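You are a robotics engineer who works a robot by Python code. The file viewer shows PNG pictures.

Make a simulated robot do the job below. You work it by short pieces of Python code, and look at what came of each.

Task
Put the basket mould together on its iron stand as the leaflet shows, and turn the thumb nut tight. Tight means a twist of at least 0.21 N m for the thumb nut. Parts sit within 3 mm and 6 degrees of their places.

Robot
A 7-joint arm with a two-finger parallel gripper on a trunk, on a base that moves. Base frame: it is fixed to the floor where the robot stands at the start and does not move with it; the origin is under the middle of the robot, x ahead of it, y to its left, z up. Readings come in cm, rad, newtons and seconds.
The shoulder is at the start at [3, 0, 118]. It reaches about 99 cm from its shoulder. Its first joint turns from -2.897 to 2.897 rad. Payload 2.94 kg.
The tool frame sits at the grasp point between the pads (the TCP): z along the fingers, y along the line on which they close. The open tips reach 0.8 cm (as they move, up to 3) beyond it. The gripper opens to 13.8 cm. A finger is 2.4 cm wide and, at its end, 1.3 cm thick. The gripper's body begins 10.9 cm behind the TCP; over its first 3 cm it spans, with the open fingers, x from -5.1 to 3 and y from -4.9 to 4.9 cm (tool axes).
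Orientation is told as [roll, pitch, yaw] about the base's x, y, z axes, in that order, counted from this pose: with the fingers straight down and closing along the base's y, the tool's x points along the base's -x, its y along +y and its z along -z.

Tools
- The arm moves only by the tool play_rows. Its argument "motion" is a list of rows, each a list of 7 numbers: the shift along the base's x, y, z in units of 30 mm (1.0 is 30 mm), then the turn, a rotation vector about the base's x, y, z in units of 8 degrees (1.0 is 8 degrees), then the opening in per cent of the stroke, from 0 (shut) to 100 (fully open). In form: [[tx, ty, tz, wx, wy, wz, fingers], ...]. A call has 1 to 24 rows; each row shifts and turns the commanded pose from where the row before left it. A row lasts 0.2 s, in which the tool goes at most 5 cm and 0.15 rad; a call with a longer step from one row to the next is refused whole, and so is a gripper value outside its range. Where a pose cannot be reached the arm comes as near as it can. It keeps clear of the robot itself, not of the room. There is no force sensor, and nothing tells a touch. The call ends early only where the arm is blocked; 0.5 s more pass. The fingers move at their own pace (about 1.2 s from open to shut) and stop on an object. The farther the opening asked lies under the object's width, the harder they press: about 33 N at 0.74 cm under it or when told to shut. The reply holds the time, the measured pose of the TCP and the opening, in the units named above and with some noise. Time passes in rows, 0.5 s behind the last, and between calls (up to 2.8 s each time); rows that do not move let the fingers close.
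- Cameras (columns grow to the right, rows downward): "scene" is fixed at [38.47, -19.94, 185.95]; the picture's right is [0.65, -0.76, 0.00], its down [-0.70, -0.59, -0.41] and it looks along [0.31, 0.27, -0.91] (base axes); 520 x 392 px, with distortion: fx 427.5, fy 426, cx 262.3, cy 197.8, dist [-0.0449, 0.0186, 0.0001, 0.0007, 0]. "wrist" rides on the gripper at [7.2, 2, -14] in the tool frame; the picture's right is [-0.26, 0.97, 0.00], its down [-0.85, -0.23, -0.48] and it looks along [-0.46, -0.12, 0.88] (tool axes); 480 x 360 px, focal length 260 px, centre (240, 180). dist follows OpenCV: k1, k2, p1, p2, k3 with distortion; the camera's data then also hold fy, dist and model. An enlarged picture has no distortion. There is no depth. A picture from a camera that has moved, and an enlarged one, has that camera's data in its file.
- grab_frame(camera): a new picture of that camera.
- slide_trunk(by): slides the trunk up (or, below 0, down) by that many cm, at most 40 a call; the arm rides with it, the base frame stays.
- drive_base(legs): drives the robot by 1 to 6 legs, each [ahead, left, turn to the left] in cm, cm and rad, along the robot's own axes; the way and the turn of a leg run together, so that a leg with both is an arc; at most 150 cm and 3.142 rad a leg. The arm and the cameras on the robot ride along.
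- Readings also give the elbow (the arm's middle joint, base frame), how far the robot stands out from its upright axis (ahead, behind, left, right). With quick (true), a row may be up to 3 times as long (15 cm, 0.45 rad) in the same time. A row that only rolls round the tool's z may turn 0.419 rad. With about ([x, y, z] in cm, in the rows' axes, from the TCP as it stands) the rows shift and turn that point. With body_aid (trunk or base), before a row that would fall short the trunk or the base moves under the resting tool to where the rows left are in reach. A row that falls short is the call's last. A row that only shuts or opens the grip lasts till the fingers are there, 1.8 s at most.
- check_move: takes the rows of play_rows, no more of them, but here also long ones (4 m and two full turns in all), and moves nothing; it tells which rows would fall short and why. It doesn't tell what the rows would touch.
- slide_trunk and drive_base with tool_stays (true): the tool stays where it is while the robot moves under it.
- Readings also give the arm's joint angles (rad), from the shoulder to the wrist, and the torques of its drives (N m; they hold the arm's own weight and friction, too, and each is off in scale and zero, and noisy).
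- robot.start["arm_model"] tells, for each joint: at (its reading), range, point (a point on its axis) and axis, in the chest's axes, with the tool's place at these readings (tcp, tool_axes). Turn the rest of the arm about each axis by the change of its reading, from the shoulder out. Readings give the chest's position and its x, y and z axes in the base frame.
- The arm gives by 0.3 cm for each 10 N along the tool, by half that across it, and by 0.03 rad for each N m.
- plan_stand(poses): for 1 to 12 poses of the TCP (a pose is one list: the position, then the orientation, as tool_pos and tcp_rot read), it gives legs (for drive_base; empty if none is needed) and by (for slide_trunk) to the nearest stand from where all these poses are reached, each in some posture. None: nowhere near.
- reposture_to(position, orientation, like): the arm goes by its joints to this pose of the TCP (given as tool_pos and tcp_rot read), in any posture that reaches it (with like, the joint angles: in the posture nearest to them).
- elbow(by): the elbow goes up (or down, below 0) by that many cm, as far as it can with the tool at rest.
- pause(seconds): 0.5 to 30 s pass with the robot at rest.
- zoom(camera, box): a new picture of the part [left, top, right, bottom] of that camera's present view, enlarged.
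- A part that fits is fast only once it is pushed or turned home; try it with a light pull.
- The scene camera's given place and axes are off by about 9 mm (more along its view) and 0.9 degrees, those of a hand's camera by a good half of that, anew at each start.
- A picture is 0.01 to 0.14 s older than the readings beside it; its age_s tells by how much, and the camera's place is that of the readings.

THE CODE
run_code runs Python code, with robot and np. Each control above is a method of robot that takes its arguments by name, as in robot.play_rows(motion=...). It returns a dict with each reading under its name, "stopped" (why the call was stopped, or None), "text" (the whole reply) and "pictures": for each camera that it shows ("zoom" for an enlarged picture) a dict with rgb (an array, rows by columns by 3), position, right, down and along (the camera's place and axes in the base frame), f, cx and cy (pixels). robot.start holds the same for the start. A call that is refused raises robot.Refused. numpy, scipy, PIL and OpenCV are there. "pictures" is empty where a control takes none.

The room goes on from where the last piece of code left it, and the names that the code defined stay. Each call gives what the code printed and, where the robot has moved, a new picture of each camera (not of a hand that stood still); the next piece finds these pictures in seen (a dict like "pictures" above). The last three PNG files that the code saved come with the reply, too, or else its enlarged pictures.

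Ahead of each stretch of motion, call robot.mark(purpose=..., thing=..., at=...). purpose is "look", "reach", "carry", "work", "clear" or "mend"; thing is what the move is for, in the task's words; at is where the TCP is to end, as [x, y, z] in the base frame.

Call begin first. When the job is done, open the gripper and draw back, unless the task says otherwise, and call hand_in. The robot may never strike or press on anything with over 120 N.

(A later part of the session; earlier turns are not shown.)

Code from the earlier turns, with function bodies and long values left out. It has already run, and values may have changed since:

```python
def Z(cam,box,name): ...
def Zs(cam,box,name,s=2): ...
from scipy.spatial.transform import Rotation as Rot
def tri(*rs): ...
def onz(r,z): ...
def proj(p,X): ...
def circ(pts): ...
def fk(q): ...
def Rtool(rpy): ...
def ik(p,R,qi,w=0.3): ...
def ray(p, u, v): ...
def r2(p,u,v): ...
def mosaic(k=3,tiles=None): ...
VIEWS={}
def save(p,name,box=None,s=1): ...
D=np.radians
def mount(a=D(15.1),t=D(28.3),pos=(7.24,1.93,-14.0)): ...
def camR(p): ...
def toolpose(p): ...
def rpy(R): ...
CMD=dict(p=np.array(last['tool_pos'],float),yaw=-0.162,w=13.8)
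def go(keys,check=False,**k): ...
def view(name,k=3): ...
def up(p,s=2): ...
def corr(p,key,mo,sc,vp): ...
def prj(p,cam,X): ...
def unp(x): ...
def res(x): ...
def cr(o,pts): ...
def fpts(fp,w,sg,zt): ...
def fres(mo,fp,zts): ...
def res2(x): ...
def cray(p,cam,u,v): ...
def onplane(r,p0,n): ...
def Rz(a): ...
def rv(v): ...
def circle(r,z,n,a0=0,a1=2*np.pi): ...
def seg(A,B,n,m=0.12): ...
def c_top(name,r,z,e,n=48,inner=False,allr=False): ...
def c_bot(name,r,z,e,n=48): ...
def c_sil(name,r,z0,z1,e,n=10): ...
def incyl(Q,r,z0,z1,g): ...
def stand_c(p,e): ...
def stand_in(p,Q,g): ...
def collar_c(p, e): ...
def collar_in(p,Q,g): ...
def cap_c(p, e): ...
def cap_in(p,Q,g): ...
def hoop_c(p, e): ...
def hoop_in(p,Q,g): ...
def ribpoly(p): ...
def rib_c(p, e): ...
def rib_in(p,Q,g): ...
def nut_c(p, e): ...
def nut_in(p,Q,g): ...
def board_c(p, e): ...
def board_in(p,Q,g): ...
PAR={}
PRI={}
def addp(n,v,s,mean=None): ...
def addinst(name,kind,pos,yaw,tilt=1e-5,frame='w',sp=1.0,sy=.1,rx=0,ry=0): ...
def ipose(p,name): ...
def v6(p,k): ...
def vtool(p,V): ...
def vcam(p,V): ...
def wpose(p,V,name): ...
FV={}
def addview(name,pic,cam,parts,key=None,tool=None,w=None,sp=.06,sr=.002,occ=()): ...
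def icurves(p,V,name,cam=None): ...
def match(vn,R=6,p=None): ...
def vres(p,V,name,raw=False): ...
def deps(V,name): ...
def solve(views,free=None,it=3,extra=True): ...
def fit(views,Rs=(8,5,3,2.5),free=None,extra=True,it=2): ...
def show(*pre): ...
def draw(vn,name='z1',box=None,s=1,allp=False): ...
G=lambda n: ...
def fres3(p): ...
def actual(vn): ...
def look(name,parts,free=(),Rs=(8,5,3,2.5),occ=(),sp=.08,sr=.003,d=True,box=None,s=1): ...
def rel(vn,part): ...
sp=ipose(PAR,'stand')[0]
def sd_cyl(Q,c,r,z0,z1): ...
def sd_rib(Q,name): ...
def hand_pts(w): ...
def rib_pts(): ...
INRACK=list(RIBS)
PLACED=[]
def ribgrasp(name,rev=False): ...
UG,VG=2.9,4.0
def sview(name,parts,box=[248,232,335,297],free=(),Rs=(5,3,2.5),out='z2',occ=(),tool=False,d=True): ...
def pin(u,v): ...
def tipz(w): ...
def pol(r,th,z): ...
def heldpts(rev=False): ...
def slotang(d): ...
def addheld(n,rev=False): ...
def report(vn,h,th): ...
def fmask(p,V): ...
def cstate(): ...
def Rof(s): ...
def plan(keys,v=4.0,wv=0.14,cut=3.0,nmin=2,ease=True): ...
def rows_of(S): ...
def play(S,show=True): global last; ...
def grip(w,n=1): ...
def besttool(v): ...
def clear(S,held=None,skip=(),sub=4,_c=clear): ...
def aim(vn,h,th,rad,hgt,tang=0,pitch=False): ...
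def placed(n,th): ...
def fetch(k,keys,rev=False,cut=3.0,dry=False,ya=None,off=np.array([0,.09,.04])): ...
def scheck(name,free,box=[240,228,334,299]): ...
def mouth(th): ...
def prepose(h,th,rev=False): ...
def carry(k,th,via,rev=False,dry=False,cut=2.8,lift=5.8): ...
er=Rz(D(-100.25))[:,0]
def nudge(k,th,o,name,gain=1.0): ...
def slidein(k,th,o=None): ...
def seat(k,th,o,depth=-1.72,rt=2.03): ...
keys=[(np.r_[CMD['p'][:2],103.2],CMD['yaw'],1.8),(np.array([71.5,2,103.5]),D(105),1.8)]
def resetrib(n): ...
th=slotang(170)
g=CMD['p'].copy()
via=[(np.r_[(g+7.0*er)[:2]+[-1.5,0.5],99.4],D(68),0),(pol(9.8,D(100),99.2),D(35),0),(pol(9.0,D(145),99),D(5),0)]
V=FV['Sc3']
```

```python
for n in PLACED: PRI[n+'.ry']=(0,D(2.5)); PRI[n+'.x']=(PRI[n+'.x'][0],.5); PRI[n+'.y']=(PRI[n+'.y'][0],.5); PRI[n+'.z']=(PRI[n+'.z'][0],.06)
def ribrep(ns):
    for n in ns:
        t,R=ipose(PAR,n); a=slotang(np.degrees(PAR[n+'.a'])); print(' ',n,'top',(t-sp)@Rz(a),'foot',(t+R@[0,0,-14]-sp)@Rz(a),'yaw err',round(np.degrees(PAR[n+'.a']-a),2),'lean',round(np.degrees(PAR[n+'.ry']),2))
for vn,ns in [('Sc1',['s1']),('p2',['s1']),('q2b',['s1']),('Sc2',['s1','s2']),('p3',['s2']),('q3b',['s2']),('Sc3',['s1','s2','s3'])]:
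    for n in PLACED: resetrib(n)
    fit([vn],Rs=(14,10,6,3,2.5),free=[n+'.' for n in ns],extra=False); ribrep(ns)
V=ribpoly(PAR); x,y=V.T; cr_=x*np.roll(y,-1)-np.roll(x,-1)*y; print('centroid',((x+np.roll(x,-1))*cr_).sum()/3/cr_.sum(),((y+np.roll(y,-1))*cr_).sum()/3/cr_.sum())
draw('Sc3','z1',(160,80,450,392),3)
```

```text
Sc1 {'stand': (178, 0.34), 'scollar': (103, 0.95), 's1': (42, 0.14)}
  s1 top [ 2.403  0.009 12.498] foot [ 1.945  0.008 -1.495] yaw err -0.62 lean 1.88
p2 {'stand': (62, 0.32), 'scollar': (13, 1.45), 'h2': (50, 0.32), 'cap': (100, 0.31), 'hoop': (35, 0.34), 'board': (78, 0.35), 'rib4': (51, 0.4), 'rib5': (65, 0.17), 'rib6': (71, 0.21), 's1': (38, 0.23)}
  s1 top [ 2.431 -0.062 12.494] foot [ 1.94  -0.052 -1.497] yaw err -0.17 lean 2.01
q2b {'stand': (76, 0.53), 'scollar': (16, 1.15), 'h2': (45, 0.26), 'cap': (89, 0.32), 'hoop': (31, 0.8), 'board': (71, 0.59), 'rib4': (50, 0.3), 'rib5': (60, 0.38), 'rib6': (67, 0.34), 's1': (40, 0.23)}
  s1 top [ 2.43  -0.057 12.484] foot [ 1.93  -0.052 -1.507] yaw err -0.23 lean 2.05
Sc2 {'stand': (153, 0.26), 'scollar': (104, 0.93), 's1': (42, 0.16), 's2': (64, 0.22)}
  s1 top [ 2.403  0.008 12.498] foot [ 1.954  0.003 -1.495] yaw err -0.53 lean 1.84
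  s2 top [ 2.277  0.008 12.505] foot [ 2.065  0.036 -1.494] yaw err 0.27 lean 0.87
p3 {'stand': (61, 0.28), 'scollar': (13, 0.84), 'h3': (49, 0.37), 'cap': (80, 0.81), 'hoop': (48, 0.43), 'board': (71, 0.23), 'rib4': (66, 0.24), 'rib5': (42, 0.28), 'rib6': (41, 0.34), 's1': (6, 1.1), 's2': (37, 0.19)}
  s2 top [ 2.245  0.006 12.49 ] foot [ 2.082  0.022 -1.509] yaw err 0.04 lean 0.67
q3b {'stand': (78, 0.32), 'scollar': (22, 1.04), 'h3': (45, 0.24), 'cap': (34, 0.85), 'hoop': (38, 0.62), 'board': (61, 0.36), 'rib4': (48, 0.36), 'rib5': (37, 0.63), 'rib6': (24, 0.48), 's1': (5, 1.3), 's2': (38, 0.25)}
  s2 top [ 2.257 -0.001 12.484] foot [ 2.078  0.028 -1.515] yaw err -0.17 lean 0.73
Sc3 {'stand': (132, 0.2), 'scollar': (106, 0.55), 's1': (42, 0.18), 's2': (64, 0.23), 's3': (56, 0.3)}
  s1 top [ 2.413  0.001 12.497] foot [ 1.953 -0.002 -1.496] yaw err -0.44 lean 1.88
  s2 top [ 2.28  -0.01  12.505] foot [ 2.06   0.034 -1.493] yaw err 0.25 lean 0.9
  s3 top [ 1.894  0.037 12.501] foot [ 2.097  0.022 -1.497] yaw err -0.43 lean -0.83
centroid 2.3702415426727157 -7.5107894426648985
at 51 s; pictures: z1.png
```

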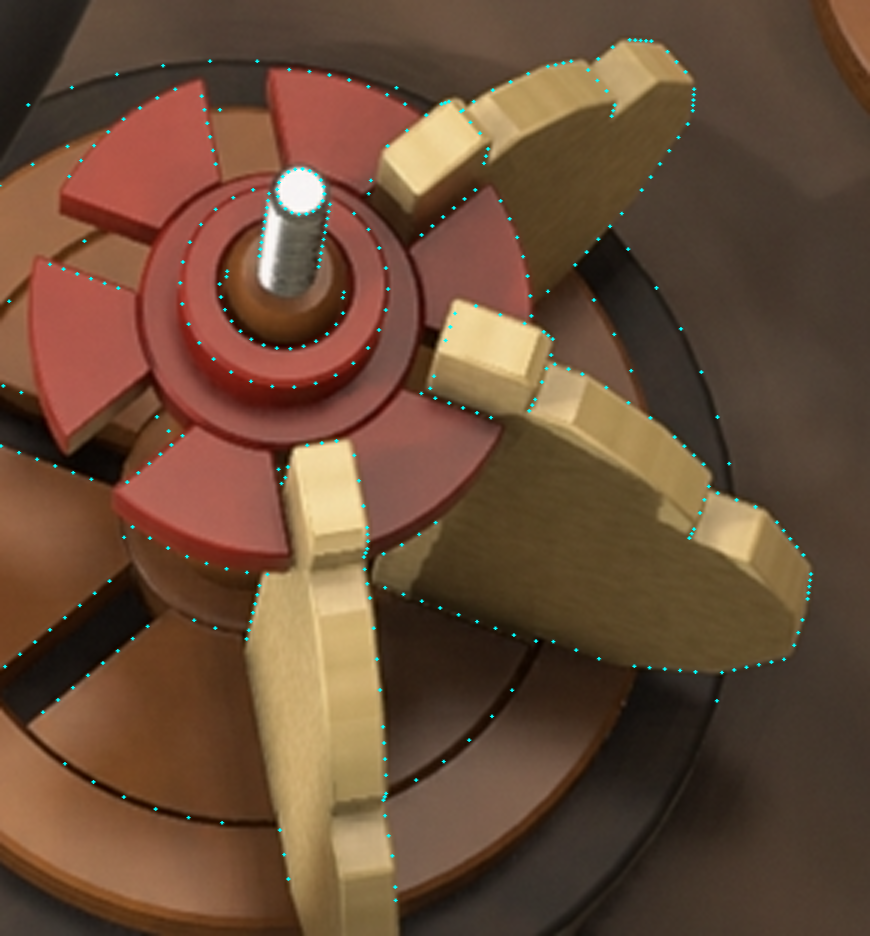

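```python
def typical(h,rev=False):
    PAR[h+'.y']=-.01; PAR[h+'.rx']=D(-.4); PAR[h+'.a']=D(180.25); PAR[h+'.x']=PRI[h+'.x'][0]; PAR[h+'.z']=PRI[h+'.z'][0]; PAR[h+'.ry']=PRI[h+'.ry'][0]
typical('h4')
carry(4,th,via); print(mouth(th))
```

```text
t 54.2 rows 15 cmd [55.188 -6.521 97.484] -10.53 [-0.394  0.071] | read [55.24, -6.55, 97.58] [-0.009, -0.005, -0.182] w 0.79 
   q [0.353, 0.26, 0.387, 2.311, -0.19, 0.593, 0.201] tau [1.02, -6.64, 1.04, -7.77, 0.08, -0.04, -0.13] trunk [-40.0, 5.4]
p4 {'stand': (93, 0.46), 'scollar': (16, 0.76), 'h4': (51, 0.26), 'cap': (19, 0.21), 'hoop': (40, 0.29), 'board': (83, 0.36), 'rib5': (47, 0.12), 'rib6': (33, 0.26), 's1': (35, 0.56), 's2': (10, 0.41), 's3': (17, 0.33)}
h4. x=2.963(0.02) y=0.002(0.01) z=1.171(0.02) a=180.341(0.11) rx=-0.630(0.05) ry=-0.219(0.11)
tool [55.186 -6.662 97.49 ] [ -0.575  -0.343 -10.496] minus cmd [-0.002 -0.141  0.007] 0.03
(radial,tangential,height) {'top': array([ 3.806,  0.206, 14.617]), 'tab_in': array([3.776, 0.193, 0.567]), 'tab_out': array([6.376, 0.198, 0.561]), 'atcollar': array([ 3.798,  0.202, 10.717])} | collar centre [ 0.053  0.033 10.708] mouth tang 0.085
(np.float64(0.08410979666998411), np.float64(0.06404290875924529), np.float64(0.05297394629929002))
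at 54 s; pictures: scene, wrist, z1.png
```

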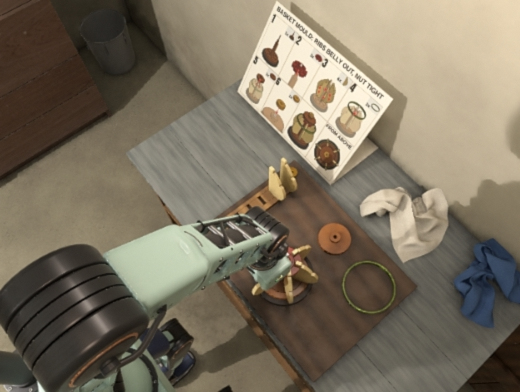

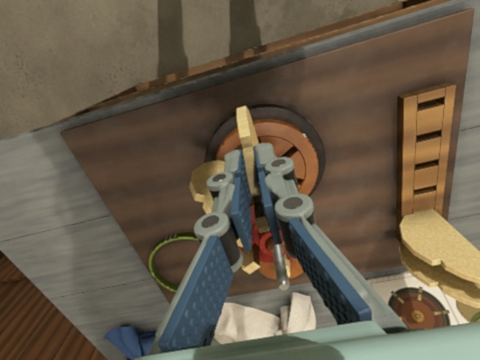

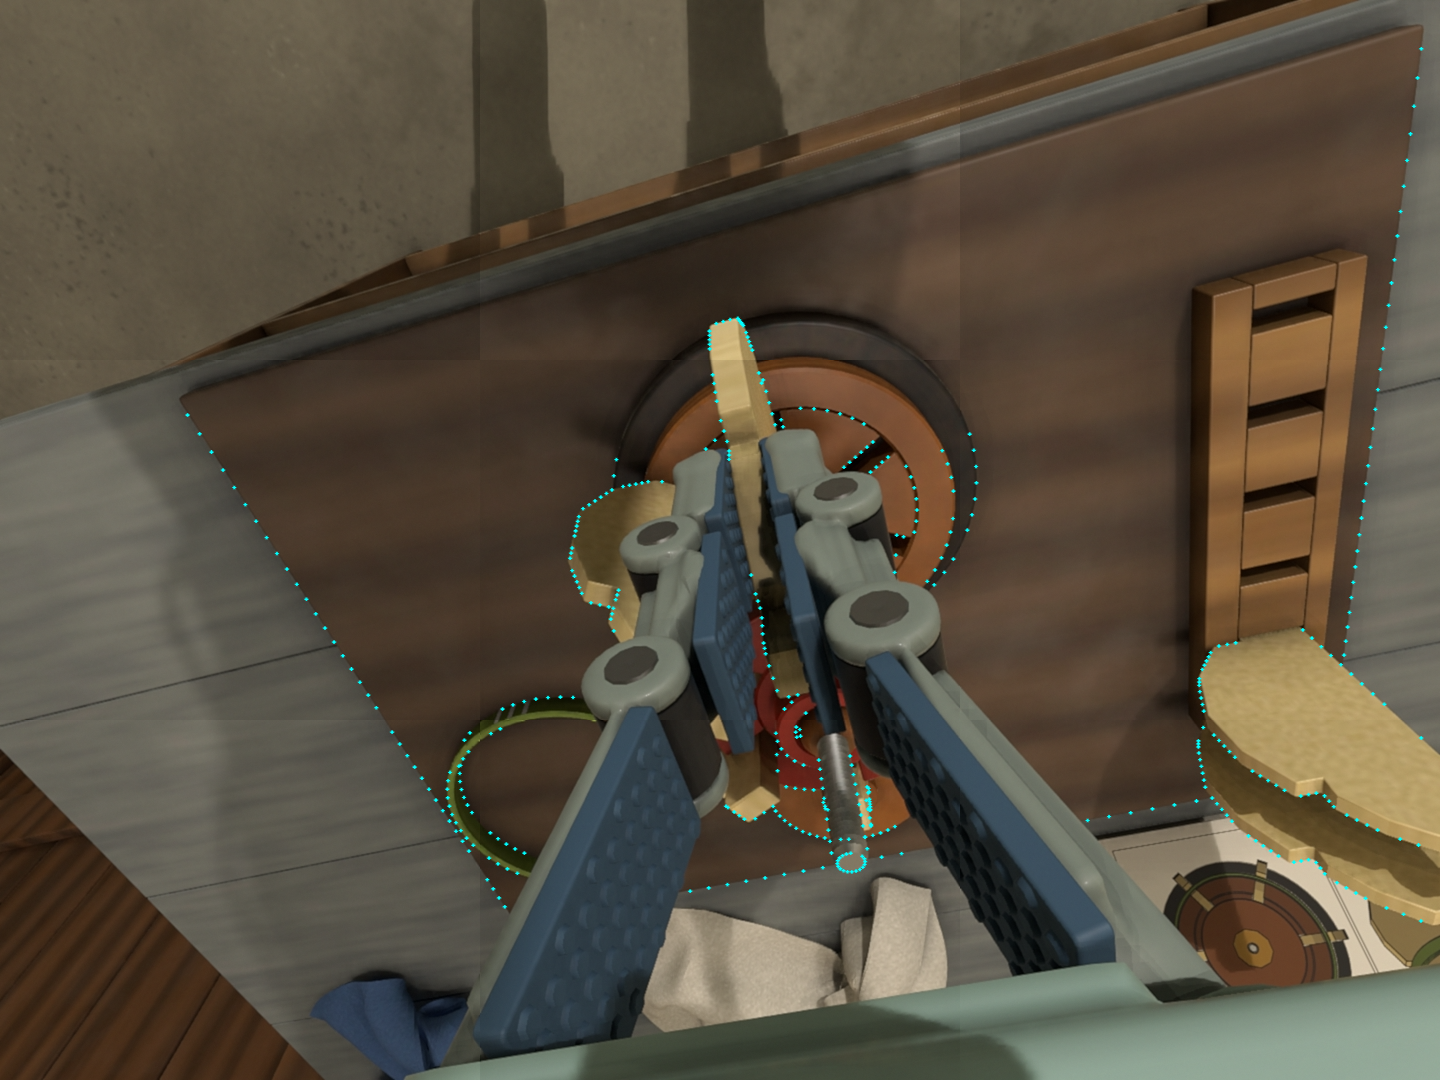

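```python
def slidein(k,th):
    h=f'h{k}'; m=mouth(th); Rs=Rz(th); o=report(f'p{k}',h,th)[0]; tg=(o['tab_in'][1]+o['tab_out'][1])/2
    t,R=wpose(PAR,FV[f'p{k}'],h); dy=Rot.from_matrix(Rs@R.T).as_rotvec()[2]; dy=dy if abs(dy)>D(.4) else 0; sh=dy*UG
    tm=m[0]*.85-o['atcollar'][1]+sh; te=-tg+sh*.55; S=[]
    for r,tt,z in [(3.6,tm,.52),(3.15,tm,.47),(2.6,(tm+te)/2,.4),(2.2,te,.33),(2.05,te,.3)]:
        s=cstate(); s[:3]+=Rs@[r-o['tab_in'][0],tt,z-o['tab_in'][2]]; s[3]+=dy; S.append(s)
    play(S)
    look(f'q{k}a',['stand','scollar',h,'cap','hoop','board']+INRACK+PLACED,[h],occ=['rack'],box=(540,280,1040,900),s=1.8); return report(f'q{k}a',h,th)[0]
o=slidein(4,th)
```

```text
(radial,tangential,height) {'top': array([ 3.806,  0.206, 14.617]), 'tab_in': array([3.776, 0.193, 0.567]), 'tab_out': array([6.376, 0.198, 0.561]), 'atcollar': array([ 3.798,  0.202, 10.717])} | collar centre [ 0.053  0.033 10.708] mouth tang 0.085
t 55.5 rows 5 cmd [56.921 -6.637 97.217] -10.53 [-0.394  0.071] | read [56.95, -6.77, 97.43] [-0.008, -0.003, -0.182] w 0.79 
   q [0.374, 0.311, 0.422, 2.257, -0.236, 0.609, 0.244] tau [0.42, -7.11, 0.72, -7.14, 0.0, -0.06, -0.01] trunk [-40.0, 5.4]
q4a {'stand': (96, 0.65), 'scollar': (6, 0.85), 'h4': (50, 0.21), 'cap': (17, 0.29), 'hoop': (54, 0.25), 'board': (84, 0.36), 'rib5': (49, 0.11), 'rib6': (31, 0.28), 's1': (41, 0.47), 's2': (2, 0.02), 's3': (10, 0.29)}
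h4. x=2.967(0.02) y=-0.036(0.01) z=1.164(0.02) a=180.059(0.10) rx=-0.690(0.05) ry=-0.156(0.11)
tool [56.947 -6.747 97.17 ] [ -0.513  -0.345 -10.467] minus cmd [ 0.026 -0.11  -0.047] 0.06
(radial,tangential,height) {'top': array([ 2.053,  0.012, 14.29 ]), 'tab_in': array([ 2.007, -0.031,  0.24 ]), 'tab_out': array([ 4.607, -0.037,  0.232]), 'atcollar': array([ 2.041,  0.   , 10.39 ])} | collar centre [ 0.053  0.033 10.708] mouth tang 0.085
at 55 s; pictures: scene, wrist, z1.png
```

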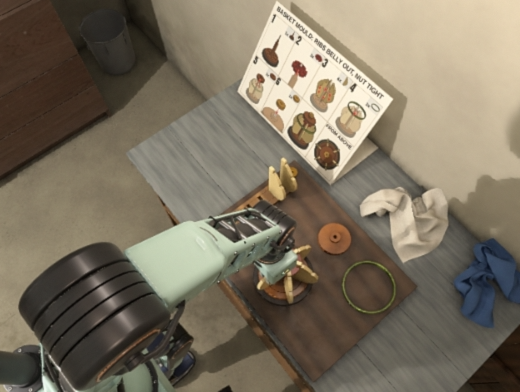

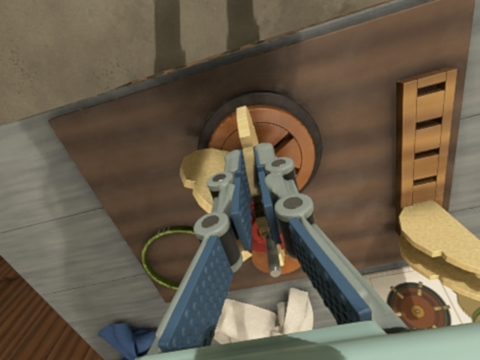

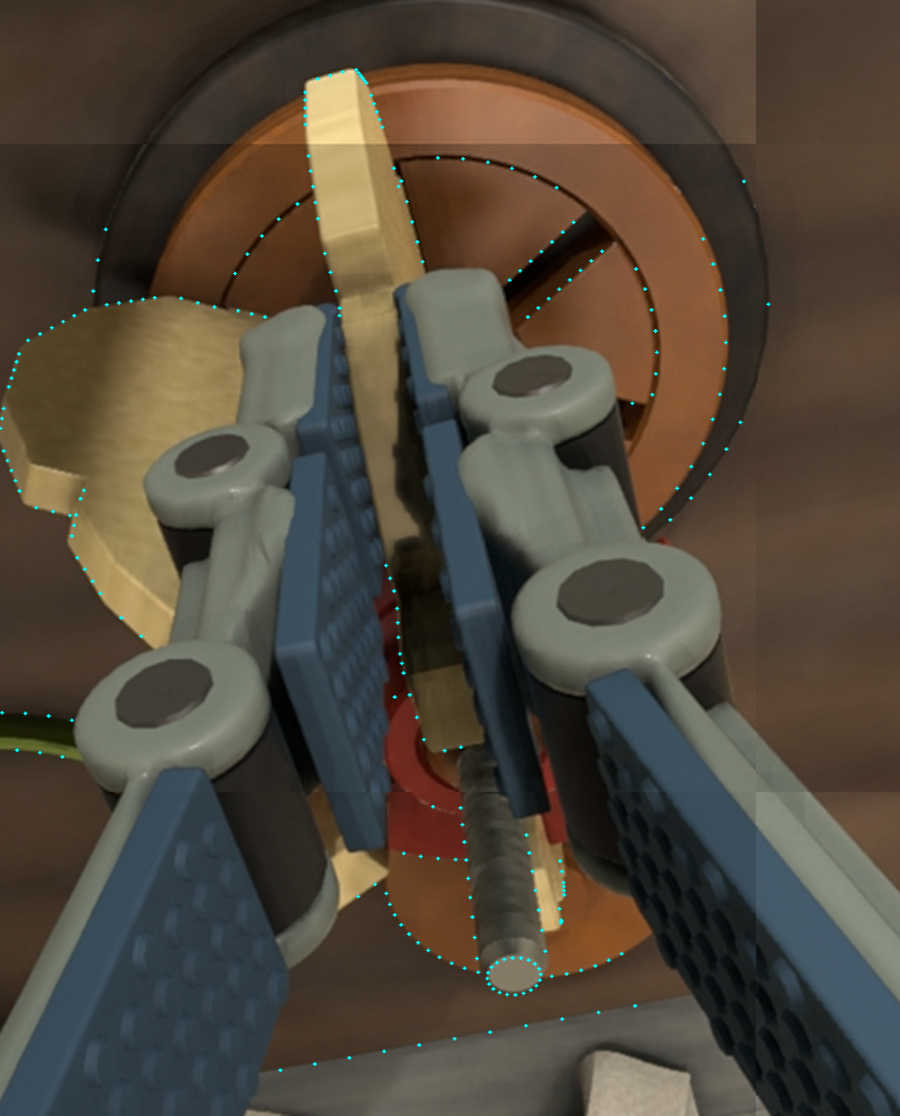

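```python
o['tab_in'][1]=o['tab_out'][1]=-.012
o=seat(4,th,o,rt=2.02)
```

```text
t 57.0 rows 6 cmd [56.907 -6.646 95.257] -10.53 [-0.394  0.071] | read [57.02, -6.62, 95.53] [-0.009, -0.003, -0.182] w 0.79 
   q [0.347, 0.358, 0.396, 2.264, -0.274, 0.559, 0.279] tau [0.23, -6.11, 0.6, -6.23, 0.0, -0.3, -0.01] trunk [-40.0, 5.4]
q4b {'stand': (94, 0.68), 'scollar': (15, 0.96), 'h4': (46, 0.23), 'cap': (16, 0.32), 'hoop': (48, 0.28), 'board': (72, 0.49), 'rib5': (44, 0.14), 'rib6': (30, 0.36), 's1': (39, 0.51), 's2': (8, 0.13), 's3': (16, 0.33)}
h4. x=2.967(0.02) y=-0.041(0.01) z=1.168(0.02) a=180.017(0.14) rx=-0.665(0.07) ry=-0.186(0.11)
tool [56.987 -6.746 95.35 ] [ -0.52   -0.372 -10.47 ] minus cmd [ 0.08  -0.099  0.094] 0.06
(radial,tangential,height) {'top': array([ 2.016,  0.009, 12.476]), 'tab_in': array([ 1.97 , -0.026, -1.574]), 'tab_out': array([ 4.57 , -0.034, -1.583]), 'atcollar': array([ 2.004, -0.001,  8.576])} | collar centre [ 0.053  0.033 10.708] mouth tang 0.085
at 57 s; pictures: scene, wrist, z1.png
```

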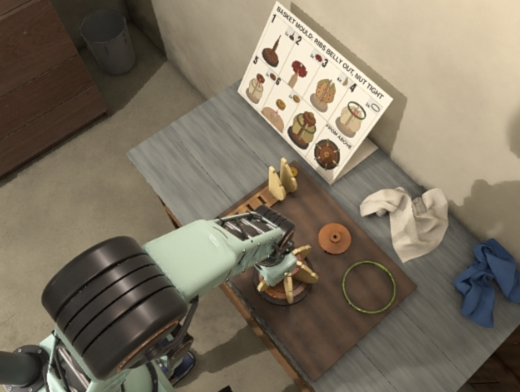

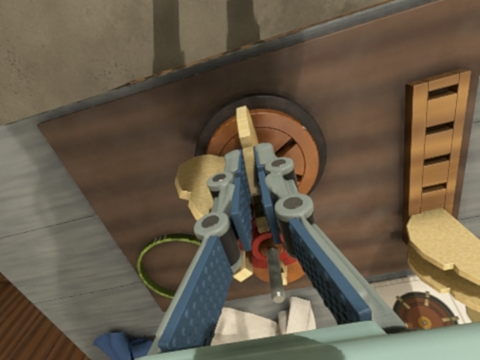

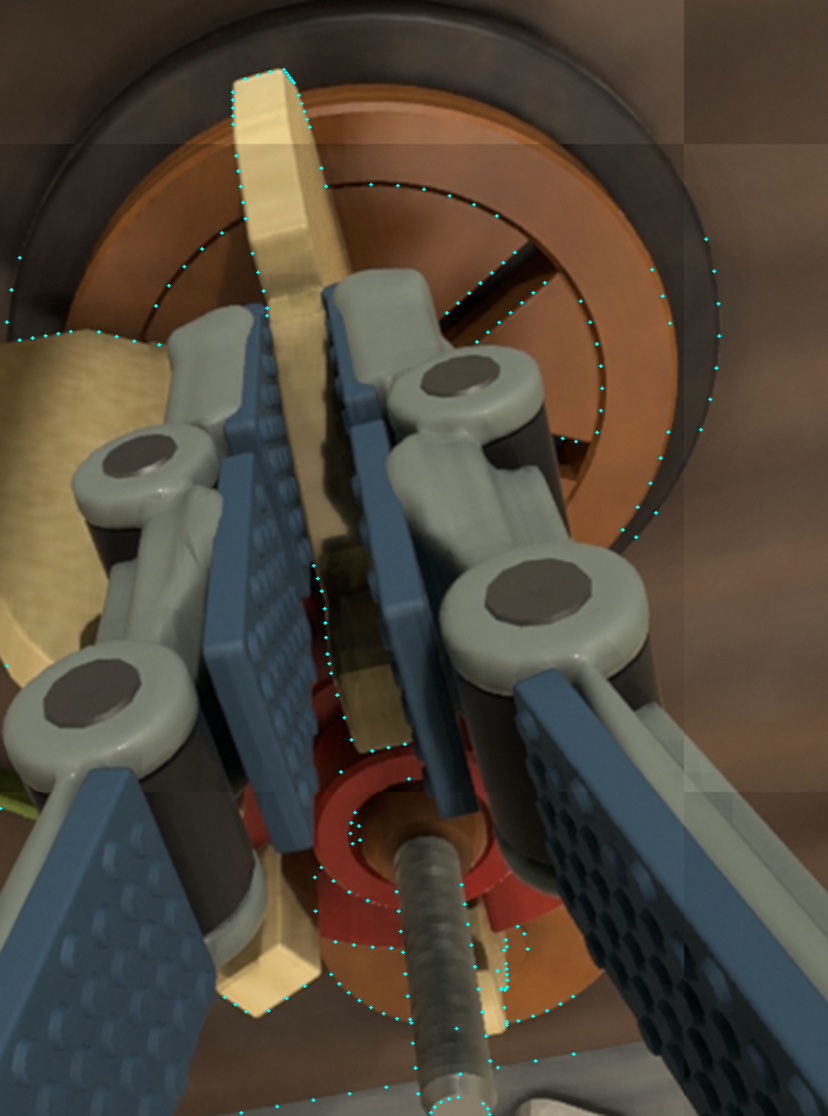

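```python
def placed(n,th):
    addinst(n,'rib',pol(2.05,th,sp[2]+12.5),th,tilt=D(.7),sp=.5,sy=D(2)); PRI[n+'.ry']=(0,D(2.5)); PRI[n+'.z']=(sp[2]+12.5,.06); PLACED.append(n)
def scheck(name,free,box=[240,228,334,299],Rs=(10,6,3,2.5)):
    sview(name,['stand','scollar']+PLACED,box=box,free=['scollar'],d=False,Rs=(4,2.5))
    fit([name],Rs=Rs,free=[n+'.' for n in free],extra=False); draw(name,'z2',s=2); ribrep(PLACED)
    print('collar',ipose(PAR,'scollar')[0]-sp,np.degrees(PAR['scollar.a']-PAR['stand.a']))
placed('s4',th)
keys=[(np.r_[CMD['p'][:2],104.8],CMD['yaw'],1.8),(np.array([66,1.5,104.6]),D(38),1.8)]
of=np.array([.06,.03,0])
fetch(5,keys,dry=True,cut=[2.5,4,2.5]); fetch(5,keys,cut=[2.5,4,2.5],off=of)
scheck('Sc4',PLACED)
```

```text
17 [(0.4, 's4'), (0.4, 's4'), (1.6, 's4'), (2.2, 'post'), (2.1, 'post'), (2.7, 'post'), (3.3, 'post'), (4.7, 'post'), (6.5, 'post'), (8.5, 's3'), (7.8, 'rib5'), (6.0, 'rib5'), (4.6, 'rib5'), (2.9, 'rib5'), (0.6, 'rib5'), (0.5, 'rib5'), (0.3, 'rib6')]
t 57.6 rows 1 cmd [56.907 -6.646 95.257] -10.53 [-0.394  0.071] | read [57.02, -6.57, 95.45] [-0.009, -0.003, -0.182] w 1.81 
   q [0.346, 0.36, 0.394, 2.265, -0.276, 0.557, 0.281] tau [0.42, -7.43, 1.06, -6.62, 0.11, -0.11, -0.03] trunk [-40.0, 5.4]
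t 61.6 rows 17 cmd [77.267  7.374 93.802] 79.74 [0. 0.] | read [77.35, 7.28, 93.98] [0.002, 0.001, 1.394] w 1.81 
   q [0.103, 0.881, 0.639, 1.494, -0.593, 0.967, -0.852] tau [0.59, -12.53, 3.94, -7.99, 0.01, -0.09, 0.03] trunk [-40.0, 5.4]
t 62.3 rows 1 cmd [77.267  7.374 93.802] 79.74 [0. 0.] | read [77.34, 7.28, 93.97] [0.002, 0.003, 1.394] w 0.8 
   q [0.103, 0.881, 0.639, 1.494, -0.593, 0.967, -0.852] tau [0.49, -12.23, 4.02, -8.57, 0.04, -0.01, -0.05] trunk [-40.0, 5.4]
r5g {'h5': (48, 0.23), 'board': (40, 0.09), 'rib6': (34, 0.26)}
h5. x=3.013(0.07) y=0.036(0.01) z=1.127(0.09) a=180.443(0.15) rx=-0.074(0.08) ry=-0.242(0.41)
tool [77.309  7.308 93.83 ] [-0.02   0.002 79.811] minus cmd [ 0.042 -0.066  0.028] 0.07
gripped [77.806 10.28  94.957] [ -0.054  -0.245 -99.746] was [77.844 10.257 94.961]
expected in hand [ 2.997 -0.005  1.131] [-0.02   0.002 -0.517]
Sc4 {'stand': (101, 0.3), 'scollar': (104, 0.51), 's1': (42, 0.24), 's2': (64, 0.35), 's3': (56, 0.35), 's4': (50, 1.12)}
scollar. x=61.862(0.01) y=-7.699(0.01) z=94.771(0.02) a=-10.436(0.16) rx=0.027(0.10) ry=-0.007(0.10)
Sc4 {'stand': (101, 0.3), 'scollar': (109, 0.52), 's1': (42, 0.19), 's2': (63, 0.23), 's3': (56, 0.27), 's4': (63, 0.13)}
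  s1 top [ 2.407  0.006 12.497] foot [ 1.971  0.002 -1.496] yaw err -0.52 lean 1.78
  s2 top [ 2.283  0.007 12.504] foot [ 2.059  0.038 -1.494] yaw err 0.25 lean 0.92
  s3 top [ 1.897  0.017 12.502] foot [ 2.098  0.02  -1.497] yaw err -0.43 lean -0.82
  s4 top [ 2.433 -0.022 12.504] foot [ 1.956  0.002 -1.488] yaw err -0.03 lean 1.95
collar [-0.014 -0.035 10.709] -0.1602910001771764
at 62 s; pictures: scene, wrist, z1.png, z2.png
```

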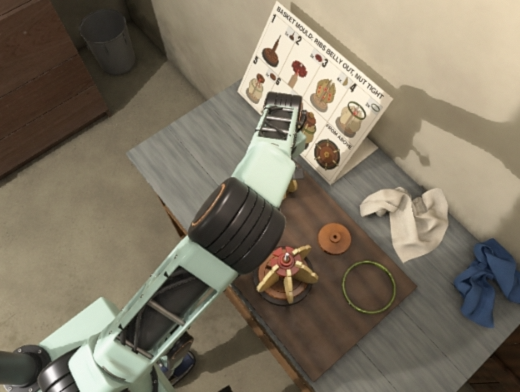

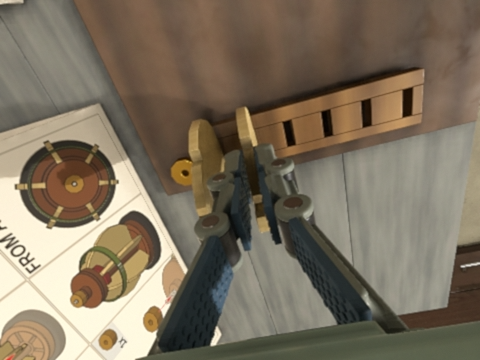

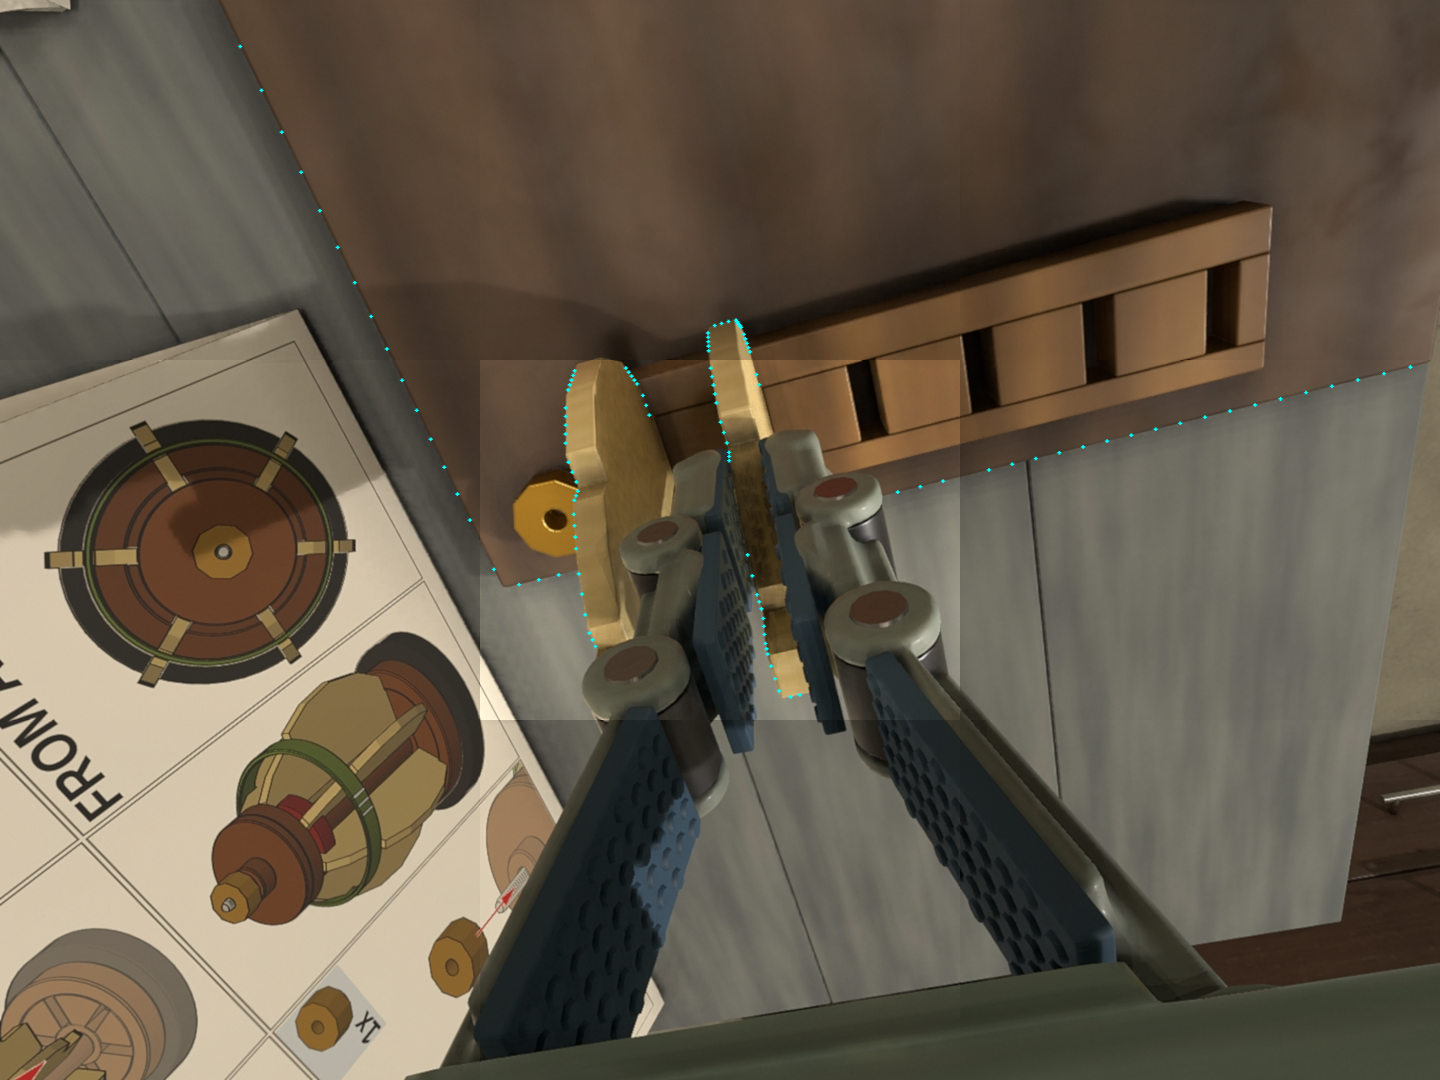

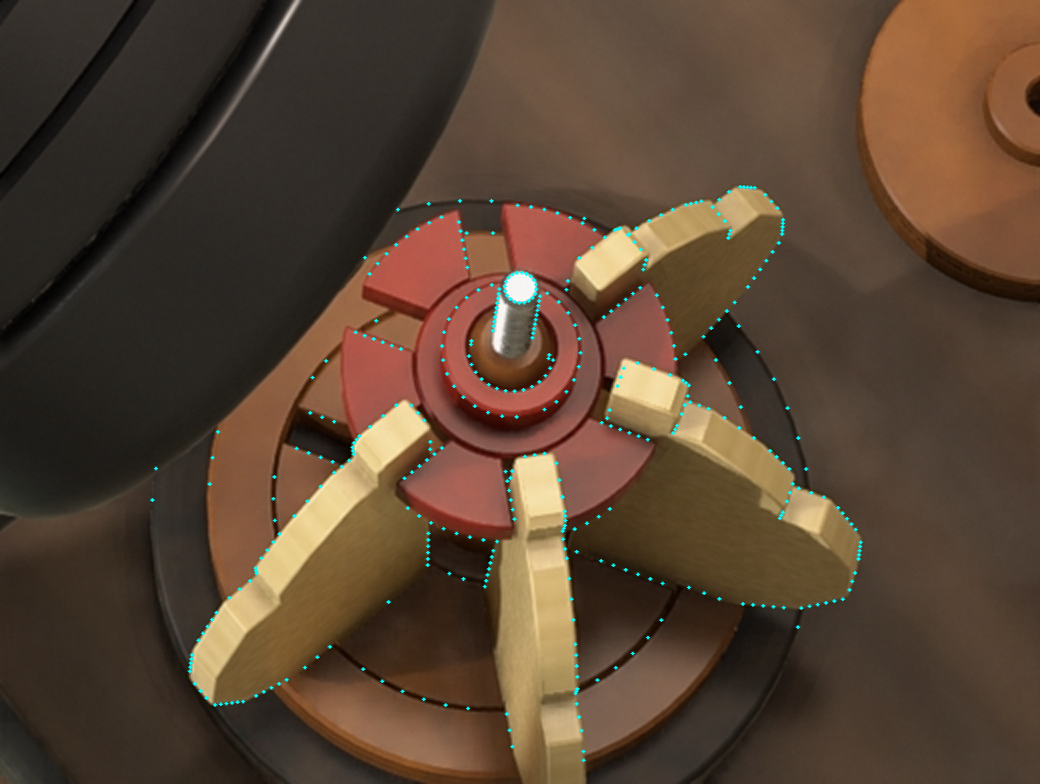

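```python
typical('h5'); PAR['h5.rx']=D(-.25); PAR['h5.y']=.01
th=slotang(110); g=CMD['p'].copy()
via=[(np.r_[(g+3.0*er)[:2]+[-3.5,0.6],99.4],D(62),0),(pol(10.3,D(80),99.2),D(-10),0),(pol(8.6,D(104),98.9),D(-60),0)]
carry(5,th,via,dry=True); print(mouth(th))
```

```text
22 -70.52568331786965 [(0.0, 'rack'), (1.0, 'rack'), (2.8, 'rib6'), (4.2, 'rack'), (4.1, 'rack'), (4.1, 'rack'), (4.1, 'rack'), (4.2, 'rack'), (4.5, 'rack'), (4.8, 'rack'), (5.3, 'rack'), (4.9, 'base'), (4.5, 'base'), (4.0, 'base'), (3.3, 'base'), (2.7, 'base'), (2.2, 'base'), (2.0, 'base'), (1.9, 'base'), (1.8, 'base'), (1.2, 'collar'), (0.5, 'base')] every row is in reach
(np.float64(0.016383841064005034), np.float64(0.020020728492733432), np.float64(-0.028509207643596657))
at 62 s; pictures: scene, wrist
```

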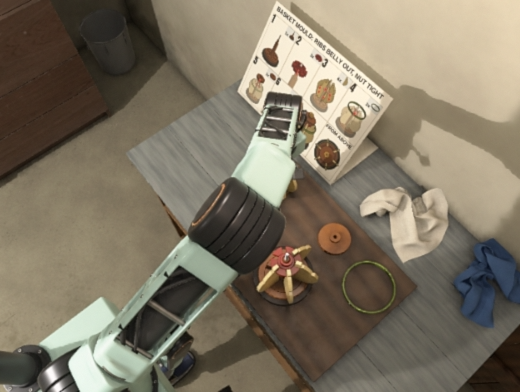

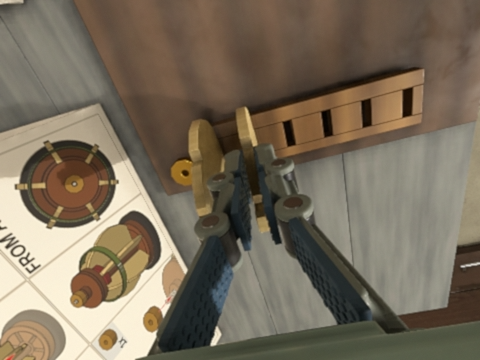

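```python
carry(5,th,via); print(mouth(th))
```

```text
t 67.3 rows 22 cmd [59.548 -1.224 97.501] -70.53 [-0.084  0.235] | read [59.57, -1.24, 97.62] [-0.005, -0.002, -1.227] w 0.8 
   q [-0.042, 0.33, 0.129, 2.178, -0.075, 0.641, 1.29] tau [0.39, -8.08, 0.15, -7.81, 0.03, -0.1, 0.01] trunk [-40.0, 5.4]
p5 {'stand': (84, 0.46), 'scollar': (16, 1.09), 'h5': (52, 0.33), 'cap': (108, 0.34), 'hoop': (44, 0.25), 'board': (69, 0.7), 'rib6': (14, 0.16), 's1': (5, 0.54), 's2': (16, 0.42), 's3': (33, 0.43), 's4': (37, 0.73)}
h5. x=2.991(0.02) y=0.019(0.01) z=1.150(0.02) a=180.213(0.11) rx=-0.025(0.05) ry=-0.149(0.11)
tool [59.576 -1.367 97.484] [ -0.277  -0.216 -70.437] minus cmd [ 0.028 -0.144 -0.017] 0.09
(radial,tangential,height) {'top': array([ 3.716,  0.025, 14.583]), 'tab_in': array([3.7  , 0.087, 0.533]), 'tab_out': array([6.3  , 0.089, 0.53 ]), 'atcollar': array([ 3.712,  0.042, 10.683])} | collar centre [-0.029  0.026 10.709] mouth tang 0.016
(np.float64(0.016383841064005034), np.float64(0.020020728492733432), np.float64(-0.028509207643596657))
at 67 s; pictures: scene, wrist, z1.png
```

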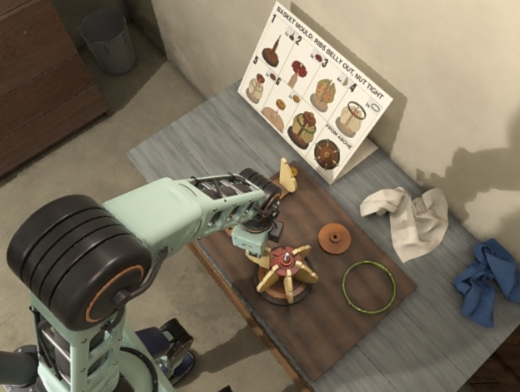

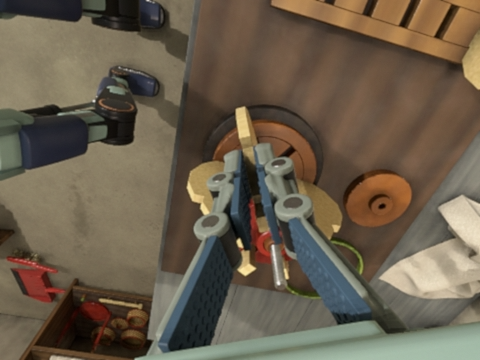

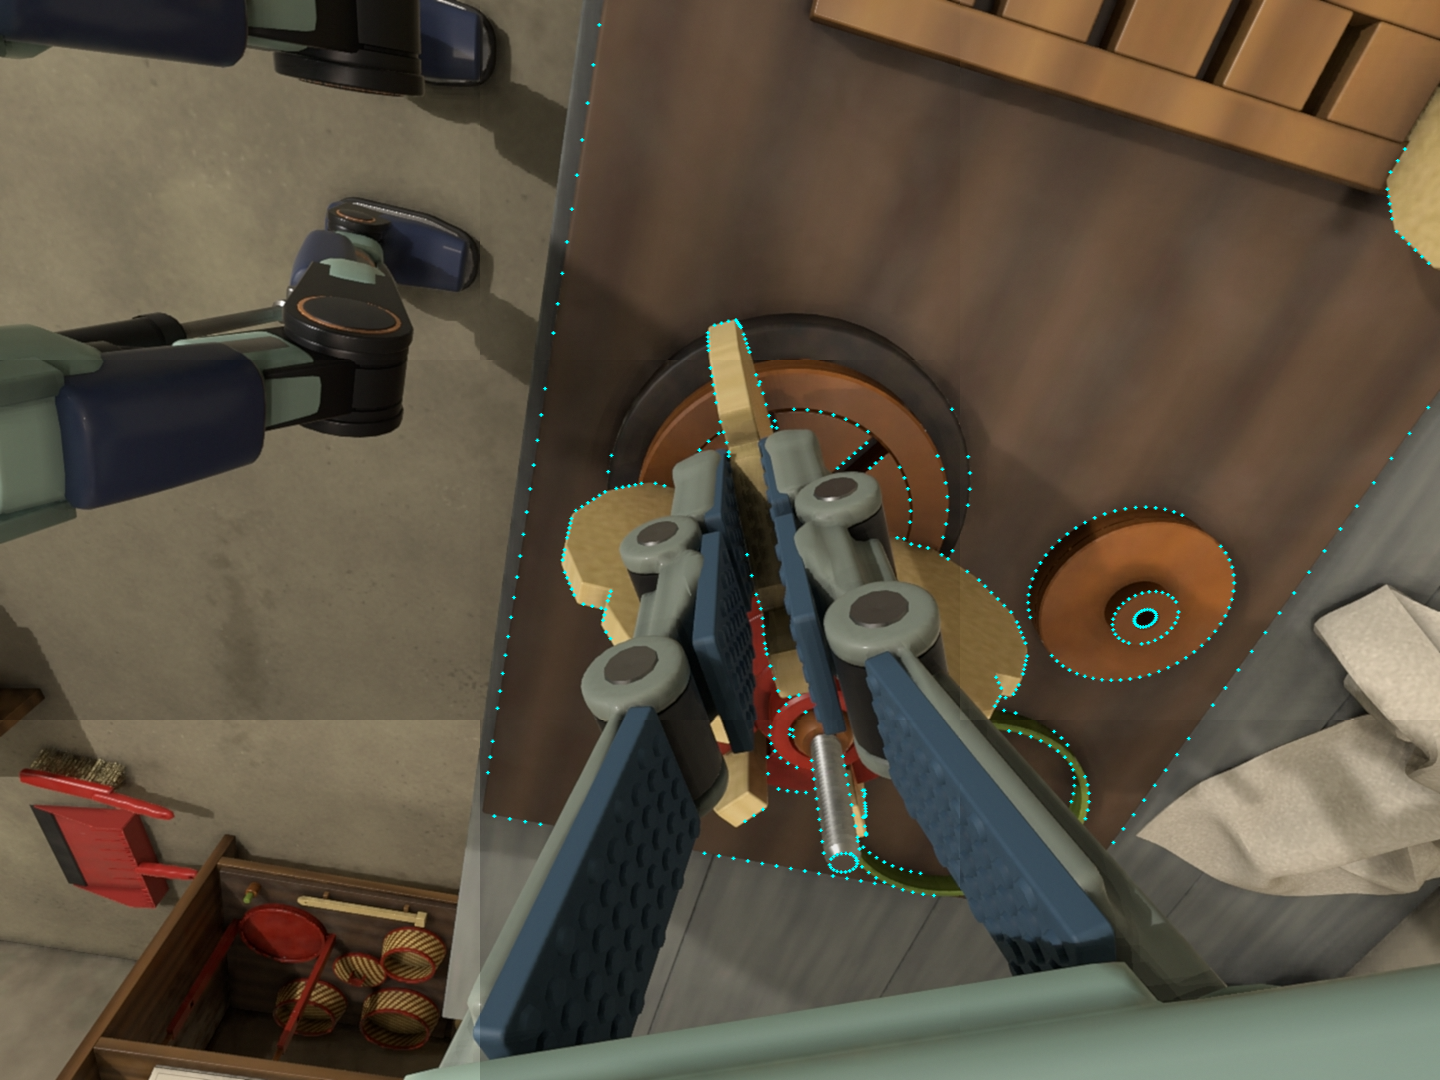

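```python
o=slidein(5,th)
```

```text
(radial,tangential,height) {'top': array([ 3.716,  0.025, 14.583]), 'tab_in': array([3.7  , 0.087, 0.533]), 'tab_out': array([6.3  , 0.089, 0.53 ]), 'atcollar': array([ 3.712,  0.042, 10.683])} | collar centre [-0.029  0.026 10.709] mouth tang 0.016
t 68.6 rows 5 cmd [60.188 -2.747 97.268] -70.53 [-0.084  0.235] | read [59.85, -2.25, 97.36] [-0.009, 0.007, -1.225] w 0.8 
   q [-0.01, 0.347, 0.126, 2.157, -0.063, 0.651, 1.244] tau [4.45, -7.7, -3.44, -11.75, -1.3, -1.54, -0.19] trunk [-40.0, 5.4]
q5a {'stand': (30, 0.67), 'scollar': (6, 0.94), 'h5': (52, 0.33), 'cap': (109, 0.36), 'hoop': (45, 0.2), 'board': (65, 0.47), 'rib6': (12, 0.12), 's1': (1, 0.15), 's2': (6, 1.5), 's3': (10, 0.73), 's4': (6, 0.8)}
h5. x=2.988(0.02) y=0.022(0.01) z=1.145(0.02) a=180.144(0.11) rx=0.025(0.05) ry=-0.136(0.11)
tool [59.953 -2.41  97.351] [ -0.682   0.36  -70.338] minus cmd [-0.235  0.337  0.083] 0.19
(radial,tangential,height) {'top': array([ 2.6  ,  0.005, 14.415]), 'tab_in': array([2.721, 0.179, 0.367]), 'tab_out': array([5.321, 0.183, 0.389]), 'atcollar': array([ 2.633,  0.054, 10.516])} | collar centre [-0.029  0.026 10.709] mouth tang 0.016
at 69 s; pictures: scene, wrist, z1.png
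```

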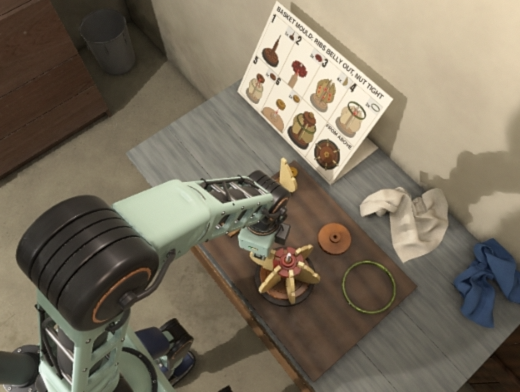

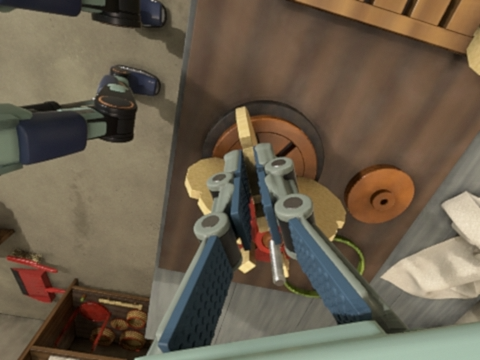

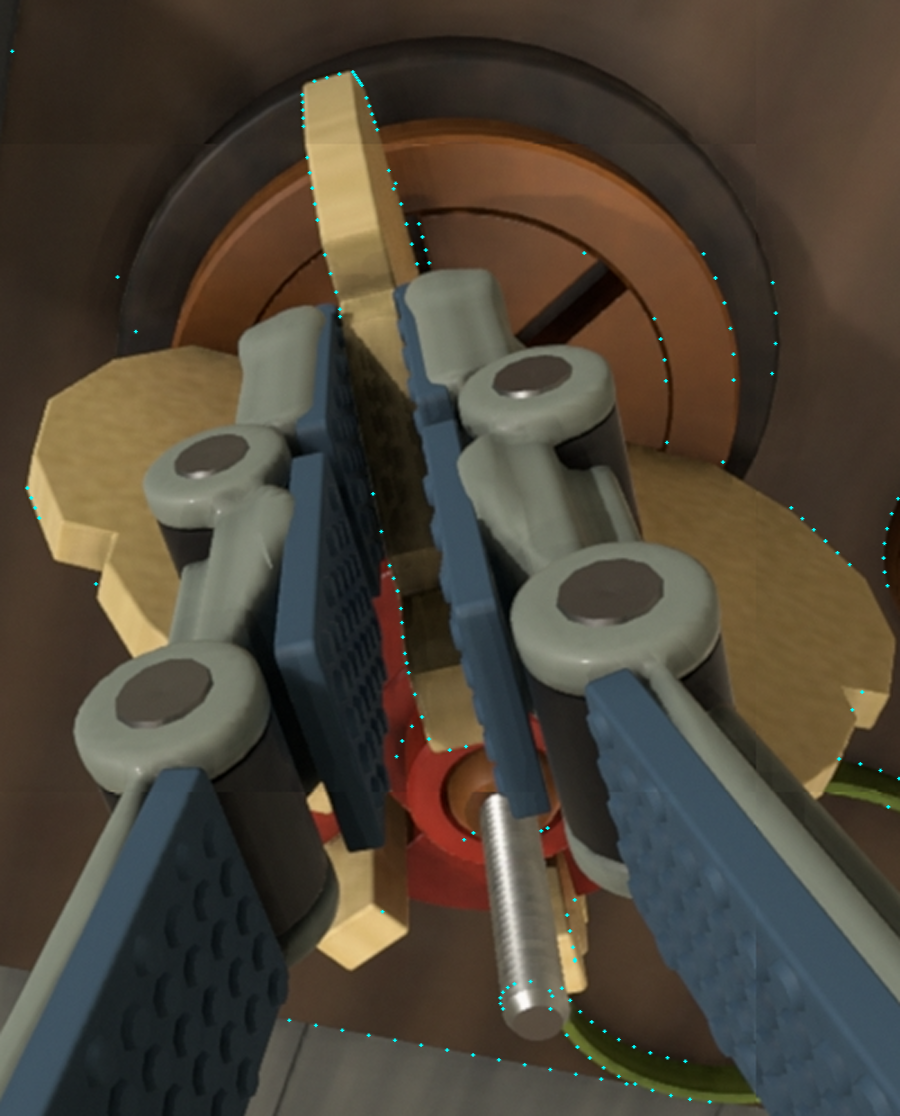

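```python
# the parts on the stand ride with it
sp0=sp.copy(); sa0=PAR['stand.a']; OLD={n:ipose(PAR,n) for n in ['scollar']+PLACED}
addinst('stand2','stand',sp+Rz(th)@[-.45,0,0],sa0,sp=.6,tilt=D(3))
V=addview('m1',VIEWS['q5a'],'wrist',['stand2','h5','cap','hoop','board'],key='q5a',tool=FV['q5a']['tool'],occ=PLACED+['scollar'])
fit(['m1'],Rs=(14,10,6,3,2.5),free=['stand2.','Tq5a.'],extra=False); show('stand2.'); print((ipose(PAR,'stand2')[0]-sp0)@Rz(th),actual('m1'))
draw('m1','z1',(540,280,1040,900),1.8)
p=robot.zoom(camera='scene',box=[240,228,334,309])['pictures']['zoom']; addview('Sm1',p,'scene',['stand2'],occ=PLACED+['scollar']); match('Sm1',4); draw('Sm1','z2',s=2,allp=True)
p=robot.zoom(camera='scene',box=[255,235,315,280])['pictures']['zoom']; save(p,'z3',s=2)
```

```text
m1 {'stand2': (87, 0.4), 'h5': (52, 0.34), 'cap': (109, 0.2), 'hoop': (45, 0.3), 'board': (65, 0.34)}
stand2. x=62.022(0.02) y=-8.058(0.03) z=84.057(0.06) a=-9.643(0.21) rx=-0.066(0.20) ry=-0.064(0.09)
[-0.42  -0.004 -0.005] (array([59.894, -2.425, 97.319]), array([ -0.602,   0.289, -70.246]))
at 69 s; pictures: z1.png, z2.png, z3.png
```

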